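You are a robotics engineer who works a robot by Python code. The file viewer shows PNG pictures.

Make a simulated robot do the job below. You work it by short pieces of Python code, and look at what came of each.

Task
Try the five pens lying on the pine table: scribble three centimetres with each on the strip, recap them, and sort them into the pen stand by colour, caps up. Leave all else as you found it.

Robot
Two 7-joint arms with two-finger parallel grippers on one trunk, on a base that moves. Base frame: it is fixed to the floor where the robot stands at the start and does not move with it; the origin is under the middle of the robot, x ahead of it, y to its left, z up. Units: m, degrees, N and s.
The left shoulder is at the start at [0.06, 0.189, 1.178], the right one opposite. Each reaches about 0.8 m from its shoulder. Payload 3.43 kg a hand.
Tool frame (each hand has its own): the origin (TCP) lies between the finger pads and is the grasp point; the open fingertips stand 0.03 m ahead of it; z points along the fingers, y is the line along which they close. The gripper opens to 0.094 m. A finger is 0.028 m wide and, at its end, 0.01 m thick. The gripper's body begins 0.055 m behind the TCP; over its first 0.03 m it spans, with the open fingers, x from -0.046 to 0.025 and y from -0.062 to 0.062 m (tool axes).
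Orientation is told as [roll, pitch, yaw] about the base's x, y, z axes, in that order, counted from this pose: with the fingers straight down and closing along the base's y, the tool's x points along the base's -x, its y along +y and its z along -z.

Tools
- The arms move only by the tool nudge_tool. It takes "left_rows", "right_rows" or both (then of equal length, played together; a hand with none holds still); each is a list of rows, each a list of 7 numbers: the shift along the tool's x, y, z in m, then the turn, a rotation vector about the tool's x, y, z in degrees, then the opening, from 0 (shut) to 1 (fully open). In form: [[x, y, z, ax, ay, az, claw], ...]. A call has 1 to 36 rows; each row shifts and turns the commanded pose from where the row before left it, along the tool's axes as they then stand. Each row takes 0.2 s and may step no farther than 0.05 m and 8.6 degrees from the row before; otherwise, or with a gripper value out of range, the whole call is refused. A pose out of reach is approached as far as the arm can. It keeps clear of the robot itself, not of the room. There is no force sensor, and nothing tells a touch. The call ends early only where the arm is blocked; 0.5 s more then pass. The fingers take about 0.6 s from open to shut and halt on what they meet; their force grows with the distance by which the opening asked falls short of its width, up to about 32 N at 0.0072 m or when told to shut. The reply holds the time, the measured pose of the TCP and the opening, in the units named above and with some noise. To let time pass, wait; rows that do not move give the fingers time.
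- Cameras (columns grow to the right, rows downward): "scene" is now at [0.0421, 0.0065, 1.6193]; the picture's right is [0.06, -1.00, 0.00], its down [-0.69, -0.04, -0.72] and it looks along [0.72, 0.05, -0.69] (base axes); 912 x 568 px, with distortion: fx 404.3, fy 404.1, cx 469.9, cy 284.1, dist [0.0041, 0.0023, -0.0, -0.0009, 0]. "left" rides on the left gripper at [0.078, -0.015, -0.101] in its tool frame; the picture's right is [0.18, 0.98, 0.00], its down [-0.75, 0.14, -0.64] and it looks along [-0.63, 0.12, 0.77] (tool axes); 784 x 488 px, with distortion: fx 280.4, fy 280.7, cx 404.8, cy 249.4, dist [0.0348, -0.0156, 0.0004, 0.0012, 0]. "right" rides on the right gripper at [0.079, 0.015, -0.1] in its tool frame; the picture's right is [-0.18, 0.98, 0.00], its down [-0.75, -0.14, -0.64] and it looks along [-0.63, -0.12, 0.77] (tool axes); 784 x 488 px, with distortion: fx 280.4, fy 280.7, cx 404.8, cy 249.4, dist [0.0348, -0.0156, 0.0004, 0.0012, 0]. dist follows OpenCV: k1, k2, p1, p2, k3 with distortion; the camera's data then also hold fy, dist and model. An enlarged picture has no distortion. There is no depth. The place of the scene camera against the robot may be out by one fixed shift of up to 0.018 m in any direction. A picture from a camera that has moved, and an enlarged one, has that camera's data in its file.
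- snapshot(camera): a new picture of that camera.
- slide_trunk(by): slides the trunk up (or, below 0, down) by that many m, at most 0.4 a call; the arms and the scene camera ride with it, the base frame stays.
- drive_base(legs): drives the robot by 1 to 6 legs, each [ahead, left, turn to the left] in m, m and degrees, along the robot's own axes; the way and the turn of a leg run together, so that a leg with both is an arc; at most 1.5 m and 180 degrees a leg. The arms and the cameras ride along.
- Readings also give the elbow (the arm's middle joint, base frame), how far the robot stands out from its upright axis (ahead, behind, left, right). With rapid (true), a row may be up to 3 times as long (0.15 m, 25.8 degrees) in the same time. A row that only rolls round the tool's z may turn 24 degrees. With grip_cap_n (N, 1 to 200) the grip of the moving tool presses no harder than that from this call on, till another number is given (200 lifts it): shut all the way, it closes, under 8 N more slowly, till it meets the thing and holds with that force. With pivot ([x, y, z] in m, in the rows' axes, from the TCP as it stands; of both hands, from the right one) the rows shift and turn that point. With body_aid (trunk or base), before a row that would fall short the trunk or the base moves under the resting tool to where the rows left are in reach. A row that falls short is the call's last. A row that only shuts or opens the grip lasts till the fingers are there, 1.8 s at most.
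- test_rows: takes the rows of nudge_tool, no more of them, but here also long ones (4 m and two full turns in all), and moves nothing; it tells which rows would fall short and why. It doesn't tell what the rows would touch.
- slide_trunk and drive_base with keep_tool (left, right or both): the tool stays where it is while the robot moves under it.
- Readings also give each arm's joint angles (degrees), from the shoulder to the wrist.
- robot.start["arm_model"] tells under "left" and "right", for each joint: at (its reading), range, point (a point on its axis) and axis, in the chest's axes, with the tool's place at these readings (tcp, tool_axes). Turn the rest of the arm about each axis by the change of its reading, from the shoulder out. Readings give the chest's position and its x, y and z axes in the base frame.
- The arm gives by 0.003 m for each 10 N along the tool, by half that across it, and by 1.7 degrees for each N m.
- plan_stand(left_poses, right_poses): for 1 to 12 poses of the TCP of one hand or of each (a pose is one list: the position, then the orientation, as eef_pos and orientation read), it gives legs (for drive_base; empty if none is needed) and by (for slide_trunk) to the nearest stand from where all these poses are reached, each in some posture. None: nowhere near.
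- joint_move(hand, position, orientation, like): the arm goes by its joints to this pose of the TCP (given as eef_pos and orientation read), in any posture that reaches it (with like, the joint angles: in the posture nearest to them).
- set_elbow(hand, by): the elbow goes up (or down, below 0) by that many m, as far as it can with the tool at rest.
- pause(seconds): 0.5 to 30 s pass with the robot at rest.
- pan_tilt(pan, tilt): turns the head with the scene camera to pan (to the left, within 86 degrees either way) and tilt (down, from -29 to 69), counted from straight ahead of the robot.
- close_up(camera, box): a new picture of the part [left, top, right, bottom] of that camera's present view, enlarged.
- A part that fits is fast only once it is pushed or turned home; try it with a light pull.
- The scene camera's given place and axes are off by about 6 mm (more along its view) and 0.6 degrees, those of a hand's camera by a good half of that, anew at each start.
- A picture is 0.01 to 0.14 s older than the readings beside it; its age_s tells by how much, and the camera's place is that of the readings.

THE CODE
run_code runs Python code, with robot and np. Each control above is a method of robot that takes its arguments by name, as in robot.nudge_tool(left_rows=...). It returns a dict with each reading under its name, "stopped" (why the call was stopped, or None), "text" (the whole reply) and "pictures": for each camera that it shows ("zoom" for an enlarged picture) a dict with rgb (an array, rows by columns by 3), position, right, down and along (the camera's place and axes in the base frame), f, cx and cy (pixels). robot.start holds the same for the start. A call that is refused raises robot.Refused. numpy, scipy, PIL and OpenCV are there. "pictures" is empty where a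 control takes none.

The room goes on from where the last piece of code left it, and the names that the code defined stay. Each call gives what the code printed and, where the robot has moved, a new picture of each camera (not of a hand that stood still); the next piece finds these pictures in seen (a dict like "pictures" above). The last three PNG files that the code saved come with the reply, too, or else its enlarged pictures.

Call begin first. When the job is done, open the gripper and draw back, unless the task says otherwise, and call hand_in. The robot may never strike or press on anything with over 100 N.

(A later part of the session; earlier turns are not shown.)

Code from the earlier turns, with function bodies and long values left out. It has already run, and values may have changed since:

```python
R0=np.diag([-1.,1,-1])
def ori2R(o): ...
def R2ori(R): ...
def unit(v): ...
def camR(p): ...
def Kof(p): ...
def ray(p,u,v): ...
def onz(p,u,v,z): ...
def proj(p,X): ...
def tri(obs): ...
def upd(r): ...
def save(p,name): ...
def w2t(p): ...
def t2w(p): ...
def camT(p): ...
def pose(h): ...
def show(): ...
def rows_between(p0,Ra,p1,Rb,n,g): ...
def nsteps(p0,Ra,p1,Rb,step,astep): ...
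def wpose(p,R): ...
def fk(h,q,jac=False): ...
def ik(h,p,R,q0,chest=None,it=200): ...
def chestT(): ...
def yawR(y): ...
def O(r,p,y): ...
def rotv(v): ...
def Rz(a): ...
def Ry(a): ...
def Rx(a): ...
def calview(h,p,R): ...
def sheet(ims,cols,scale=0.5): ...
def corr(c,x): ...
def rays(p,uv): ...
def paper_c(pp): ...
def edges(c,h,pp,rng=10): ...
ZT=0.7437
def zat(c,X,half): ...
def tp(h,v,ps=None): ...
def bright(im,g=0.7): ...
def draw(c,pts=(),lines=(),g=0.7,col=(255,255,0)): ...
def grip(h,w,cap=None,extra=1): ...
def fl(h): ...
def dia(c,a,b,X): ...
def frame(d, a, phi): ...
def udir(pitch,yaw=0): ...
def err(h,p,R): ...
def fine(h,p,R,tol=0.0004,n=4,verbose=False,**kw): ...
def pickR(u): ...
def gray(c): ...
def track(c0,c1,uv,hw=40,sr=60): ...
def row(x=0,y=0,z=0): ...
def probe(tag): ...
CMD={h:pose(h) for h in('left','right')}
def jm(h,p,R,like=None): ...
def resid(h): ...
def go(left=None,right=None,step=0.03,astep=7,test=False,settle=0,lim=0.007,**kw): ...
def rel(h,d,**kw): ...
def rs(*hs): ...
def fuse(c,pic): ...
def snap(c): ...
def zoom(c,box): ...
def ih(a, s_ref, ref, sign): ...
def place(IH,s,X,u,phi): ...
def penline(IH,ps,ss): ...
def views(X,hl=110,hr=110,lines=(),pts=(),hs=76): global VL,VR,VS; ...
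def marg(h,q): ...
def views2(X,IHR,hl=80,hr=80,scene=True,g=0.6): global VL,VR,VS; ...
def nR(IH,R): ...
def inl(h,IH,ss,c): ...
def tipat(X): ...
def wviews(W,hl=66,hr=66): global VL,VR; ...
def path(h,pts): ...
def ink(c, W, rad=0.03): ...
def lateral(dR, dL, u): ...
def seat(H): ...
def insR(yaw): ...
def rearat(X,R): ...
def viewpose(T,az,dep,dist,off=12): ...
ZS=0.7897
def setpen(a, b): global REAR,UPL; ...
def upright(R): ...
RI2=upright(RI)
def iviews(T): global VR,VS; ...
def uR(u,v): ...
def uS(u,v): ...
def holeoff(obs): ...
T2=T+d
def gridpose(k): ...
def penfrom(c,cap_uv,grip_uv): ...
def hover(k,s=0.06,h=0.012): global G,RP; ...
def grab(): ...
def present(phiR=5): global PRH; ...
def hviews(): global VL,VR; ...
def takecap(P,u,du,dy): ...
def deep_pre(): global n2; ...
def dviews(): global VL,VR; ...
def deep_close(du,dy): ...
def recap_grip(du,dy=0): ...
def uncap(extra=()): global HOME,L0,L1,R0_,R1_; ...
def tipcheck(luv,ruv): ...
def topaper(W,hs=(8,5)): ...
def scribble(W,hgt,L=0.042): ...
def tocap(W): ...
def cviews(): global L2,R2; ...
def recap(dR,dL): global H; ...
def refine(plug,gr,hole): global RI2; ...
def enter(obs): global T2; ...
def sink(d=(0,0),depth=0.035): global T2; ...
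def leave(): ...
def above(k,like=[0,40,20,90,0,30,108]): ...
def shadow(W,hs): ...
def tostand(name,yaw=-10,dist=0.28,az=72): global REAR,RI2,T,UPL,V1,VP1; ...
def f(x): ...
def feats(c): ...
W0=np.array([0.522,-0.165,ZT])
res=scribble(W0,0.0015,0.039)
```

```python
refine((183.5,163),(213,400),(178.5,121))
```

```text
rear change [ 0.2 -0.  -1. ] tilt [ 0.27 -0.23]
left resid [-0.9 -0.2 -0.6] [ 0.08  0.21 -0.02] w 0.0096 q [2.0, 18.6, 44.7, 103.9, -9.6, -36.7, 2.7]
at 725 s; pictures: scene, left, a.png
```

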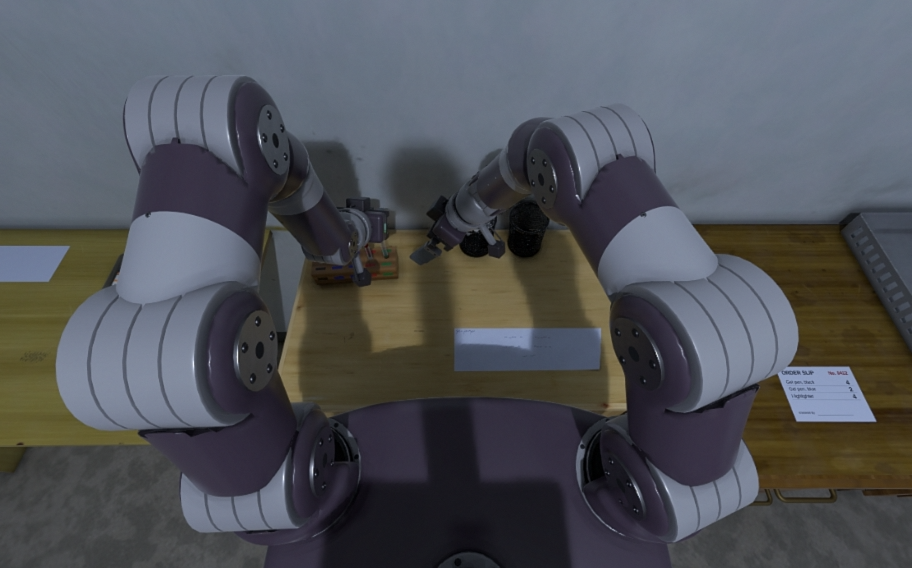

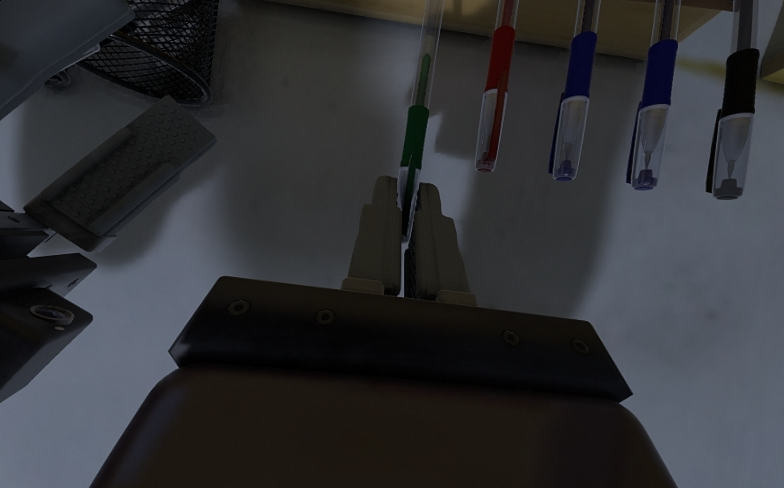

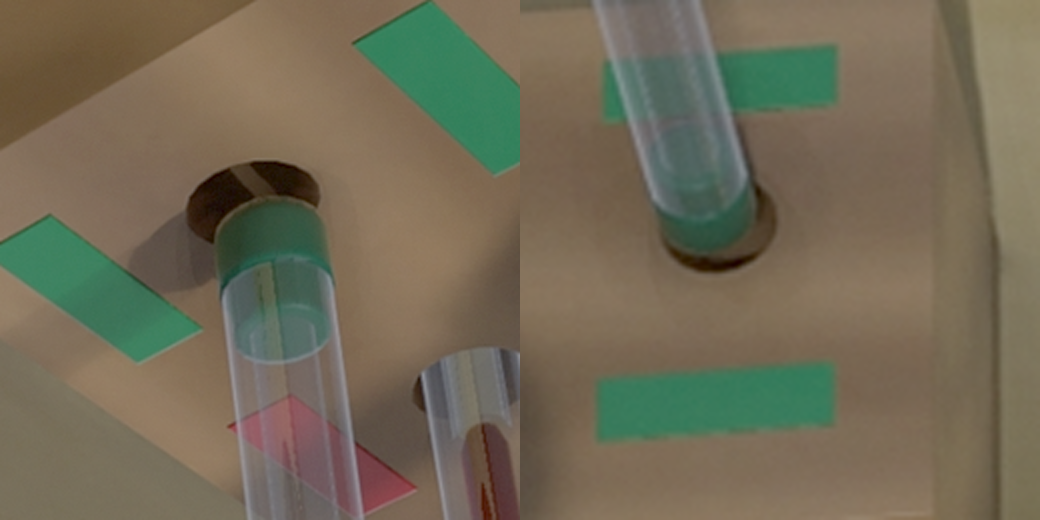

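```python
enter([(uR(254,202),uR(278,290),uR(306,519)),(uS(719,226),uS(646,0),uS(697.5,185))])
```

```text
[ 0.873  -0.6532  0.    ]
left resid [-0.8  0.4  0.7] [ 0.08  0.21 -0.02] w 0.0096 q [1.9, 19.2, 44.7, 103.2, -9.6, -36.7, 2.6]
left resid [-0.   1.4  3.6] [ 0.16 -0.4   0.13] w 0.0096 q [2.0, 19.6, 44.9, 102.9, -9.6, -37.4, 2.6]
at 728 s; pictures: scene, a.png
```

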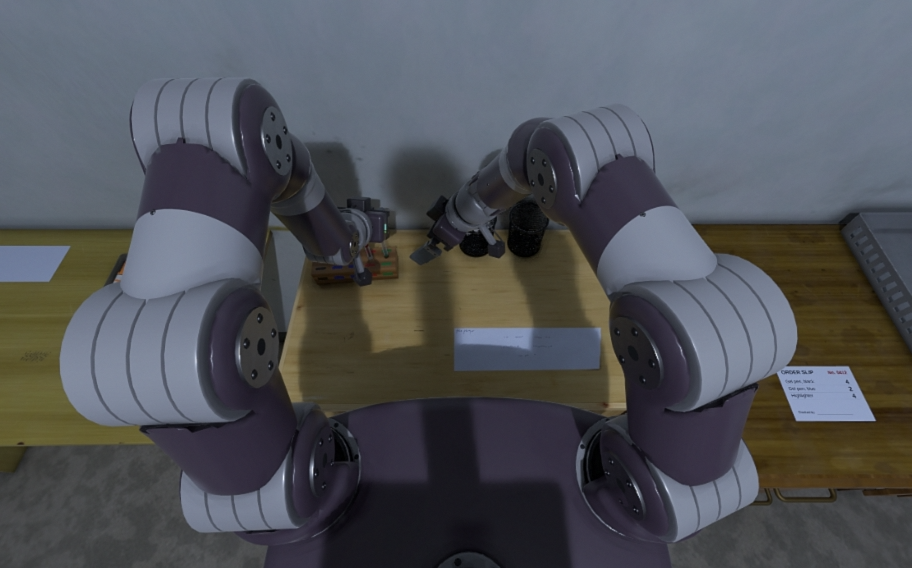

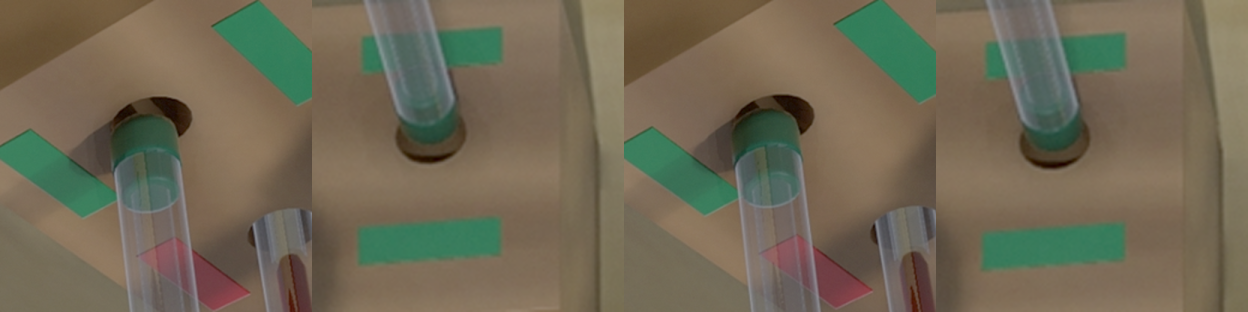

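```python
T=T2.copy()+np.array([-0.0012,0,0]);T[2]=ZS
go(left=rearat(T2+[0,0,0.007],RI2),step=0.004);go(left=rearat(T+[0,0,0.003],RI2),step=0.002,settle=3);rs('left')
save(sheet(iviews(T),2,1),'a.png')
```

```text
left resid [-0.5 -0.3  0.5] [ 0.08  0.21 -0.12] w 0.0096 q [1.9, 18.6, 44.7, 103.7, -9.6, -36.6, 2.7]
at 730 s; pictures: scene, a.png
```

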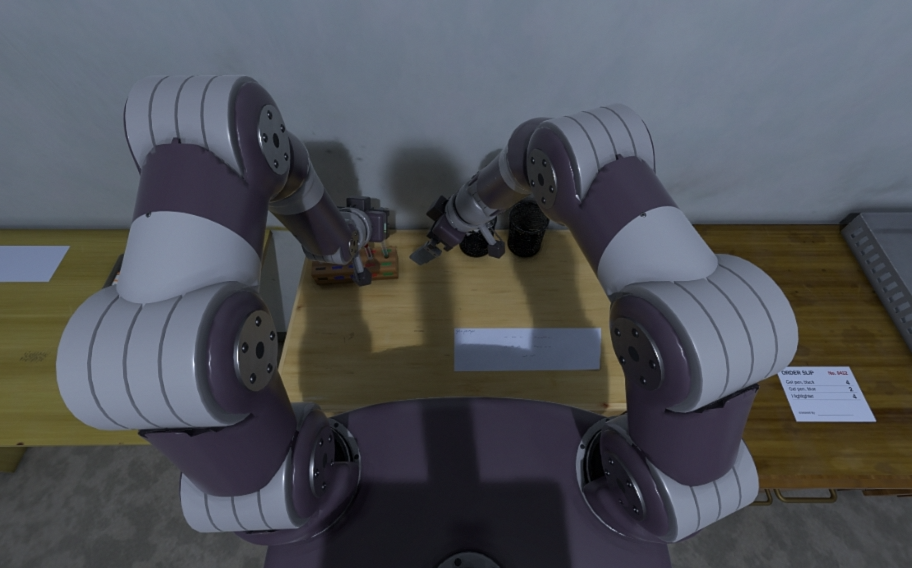

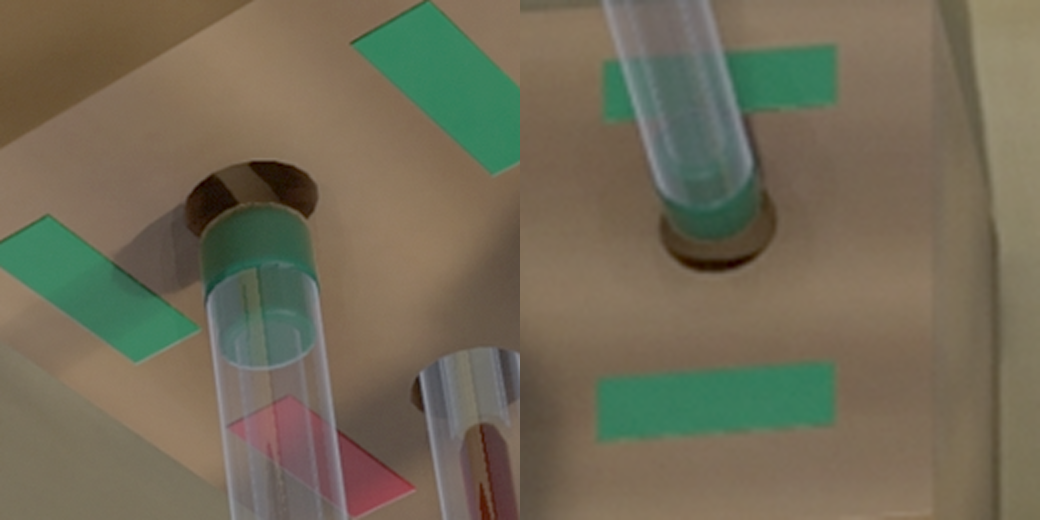

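```python
T2=T.copy()
go(left=rearat(T2+[0,0,-0.003],RI2),step=0.003,settle=2);rs('left')
save(sheet(iviews(T),2,0.7),'a.png')
```

```text
left resid [-0.6  1.5 -1.3] [ 0.08  0.21 -0.12] w 0.0096 q [2.0, 19.6, 45.2, 103.1, -9.5, -37.5, 2.5]
at 731 s; pictures: scene, left, a.png
```

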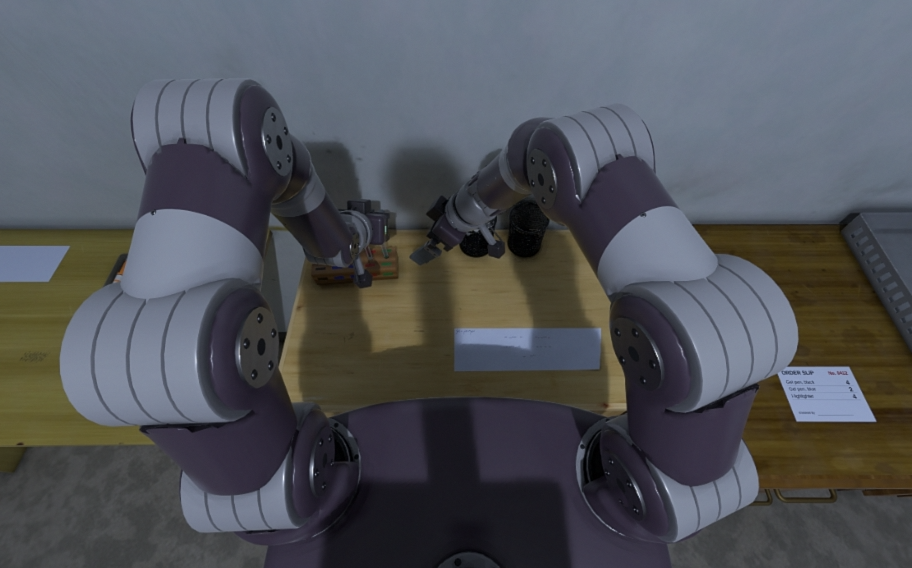

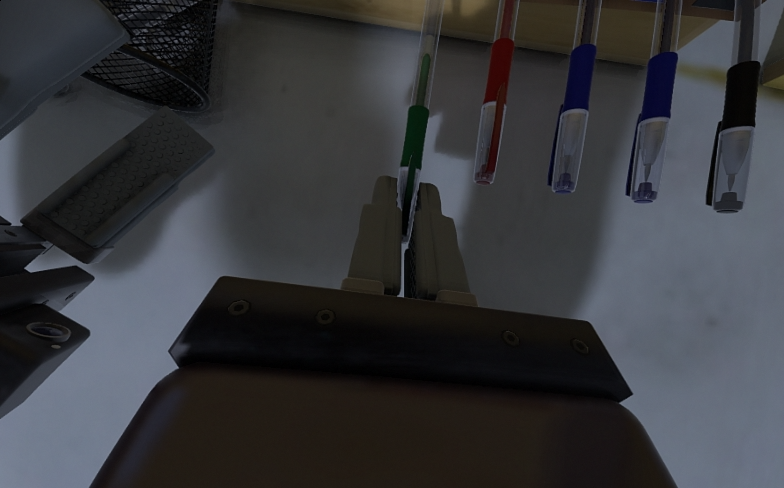

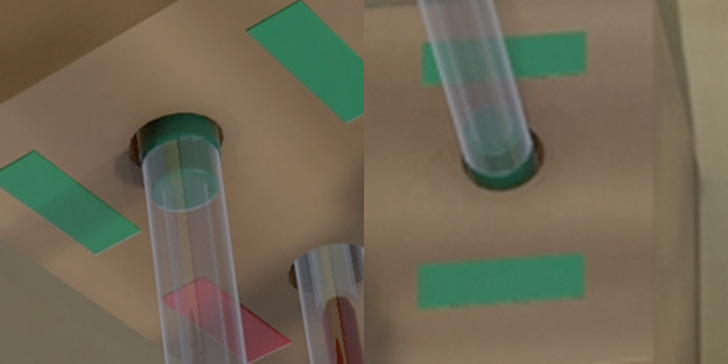

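```python
sink((0.2,-0.2),0.035)
rel('left',-CMD['left'][1][:,2]*0.07,step=0.015)
go(left=([0.60,0.19,0.95],insR(2)),settle=1);grip('left',0.094)
F1=zat('left',[0.727,0.195,0.84],170);save(draw(F1,g=0.6)[::-1,::-1],'a.png')
rel('right',[-0.04,-0.04,0.04]);go(right=(np.array([0.62,-0.05,0.99]),None));go(right=([0.58,-0.19,0.88],R0),settle=2)
F2=zat('right',[0.54,-0.185,ZT],130);save(draw(F2)[::-1,::-1],'b.png')
for n,W in dict(red=(0.564,-0.22),blue1=(0.564,-0.157),blue2=(0.542,-0.157),black=(0.542,-0.22),green=(0.52,-0.186)).items(): print(n,ink(F2,np.array([*W,ZT])+[-0.002,-0.004,0],0.03))
```

```text
-0.008 [-1.5  1.2 -0.2]
-0.016 [-0.8  0.3 -0.2]
-0.026 [-1.1  0.4 -0.8]
-0.035 [-1.2  0.6 -1.7]
left resid [ 0.6  1.3 -1. ] [0.08 0.21 0.08] w 0.0166 q [1.9, 25.3, 47.1, 99.0, -8.7, -41.0, 1.6]
red [(array([ 0.5618, -0.2199,  0.7437]), np.float64(33.7), np.float64(34.3))]
blue1 [(array([ 0.5613, -0.1583,  0.7437]), np.float64(41.9), np.float64(42.7))]
blue2 [(array([ 0.5395, -0.1538,  0.7437]), np.float64(36.0), np.float64(38.3))]
black [(array([ 0.5407, -0.2142,  0.7437]), np.float64(31.5), np.float64(32.4)), (array([ 0.5407, -0.2359,  0.7437]), np.float64(8.5), np.float64(8.4))]
green [(array([ 0.5197, -0.1847,  0.7437]), np.float64(37.5), np.float64(38.3))]
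at 745 s; pictures: scene, right, left, a.png, b.png
```

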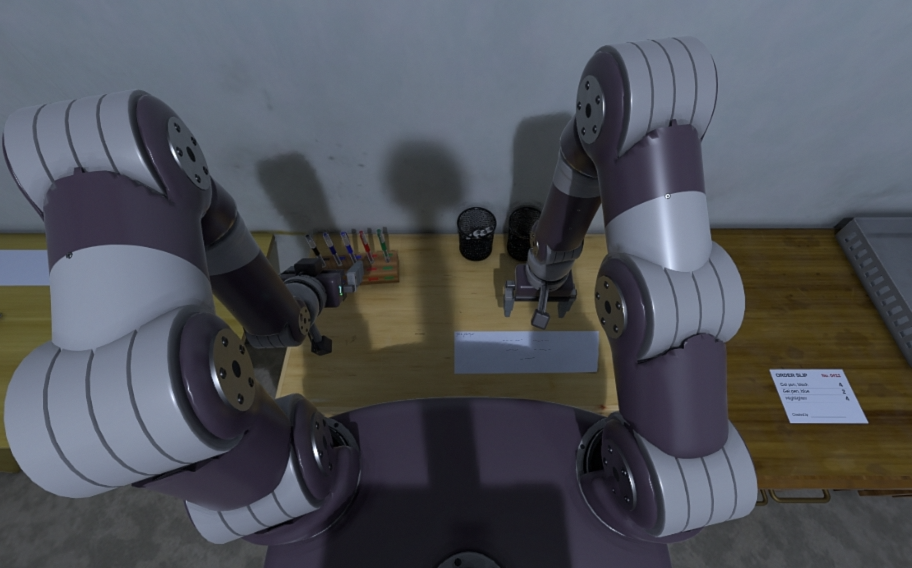

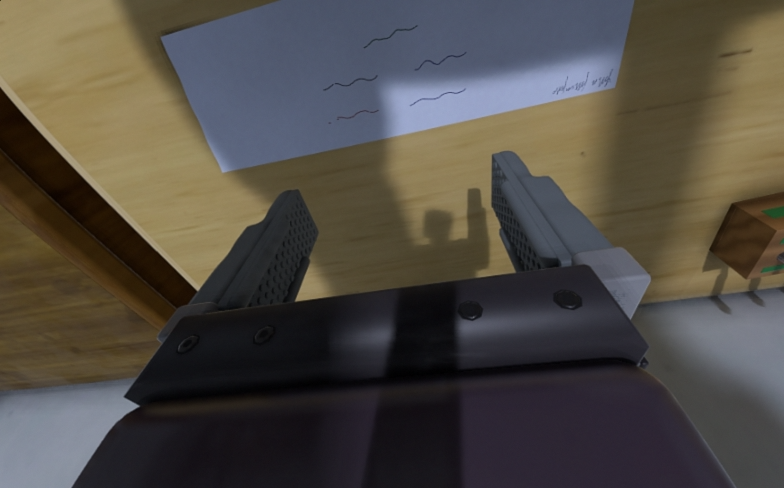

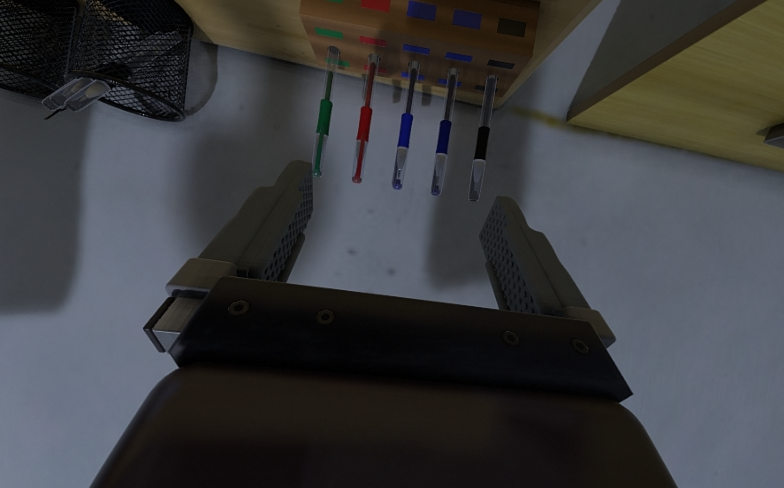

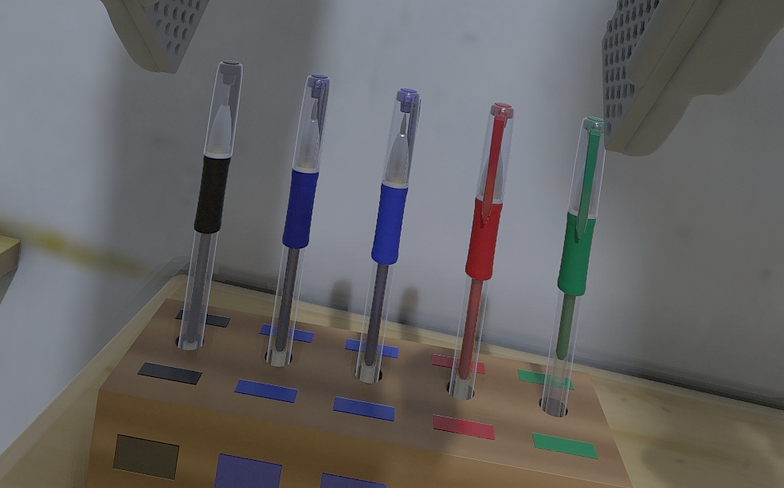

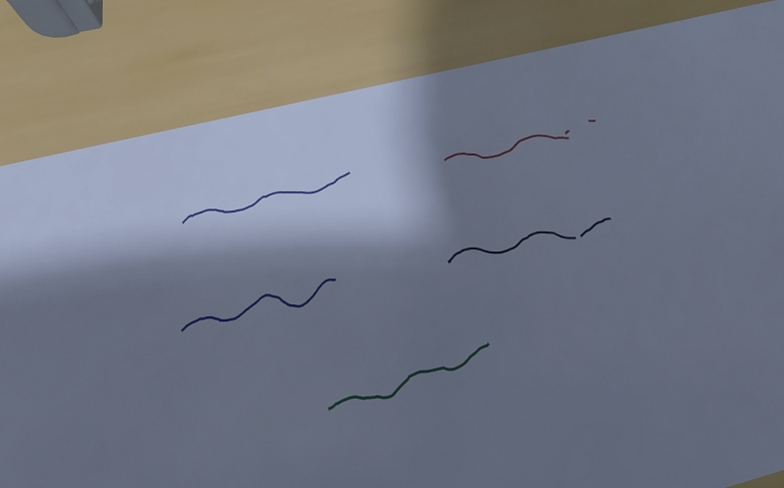

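```python
go(left=([0.56,0.27,1.04],insR(-20)),right=([0.52,-0.42,1.0],R0));upd(robot.pause(seconds=2));show()
F=zoom('scene',[270,190,680,420]);save(draw(F),'a.png')
```

```text
left [0.5589 0.27   1.0402] [  0.  -49.9 -19.9] w 0.0939 q [53.3, 7.3, 27.6, 129.4, -87.8, -47.4, 20.7] elb [0.347 0.238 1.424]
right [ 0.5189 -0.4205  1.0004] [-0.2 -0.1 -0.1] w 0.0942 q [34.7, 27.5, -9.9, 137.8, 0.1, 24.5, -34.0] elb [ 0.398 -0.339  1.433]
t 748.9 base [ 0.2079 -0.0634] 0.6 chest z 1.1551
at 749 s; pictures: scene, right, left, a.png
```

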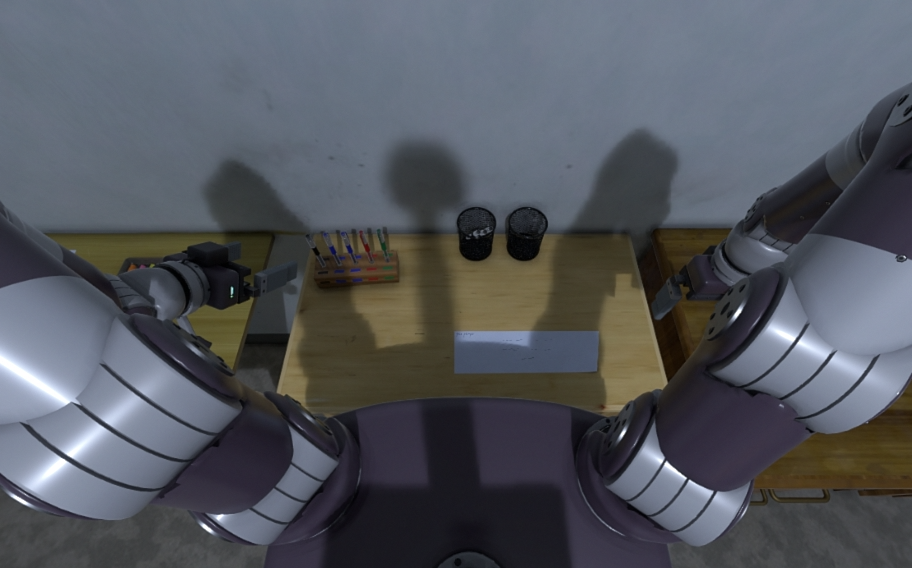

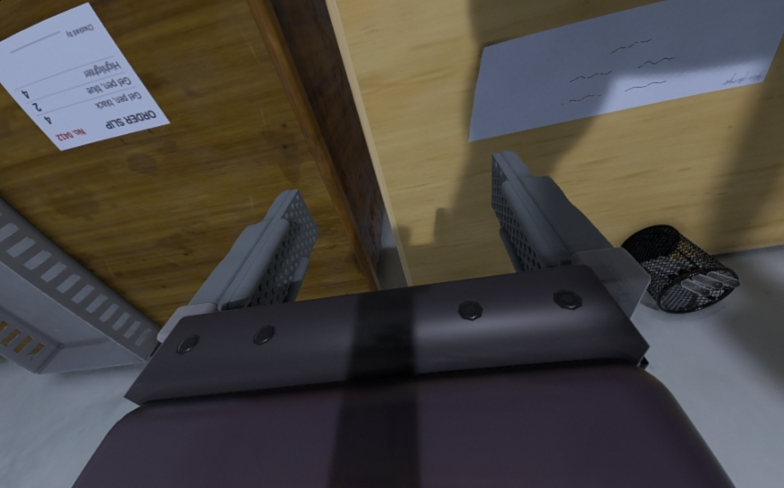

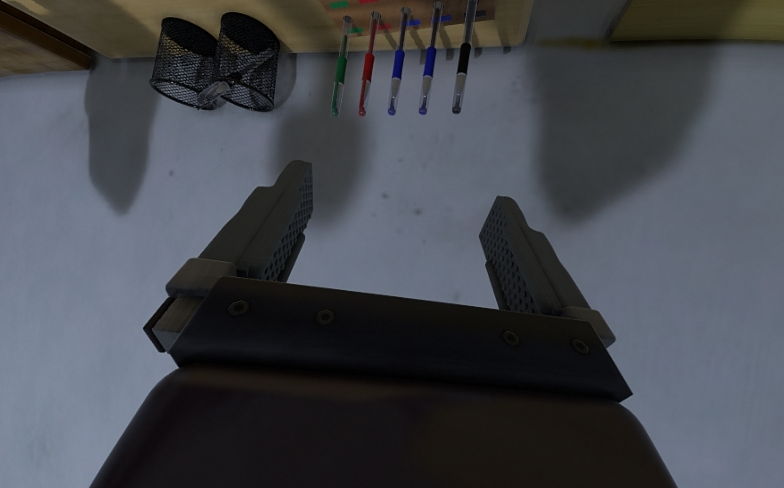

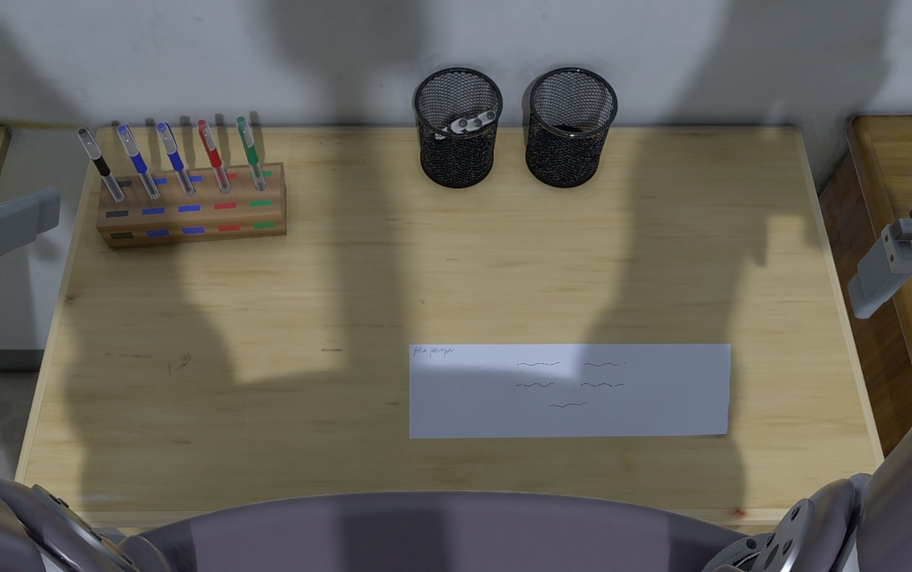

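Request:
hand_in()

```text
Handed in.
```

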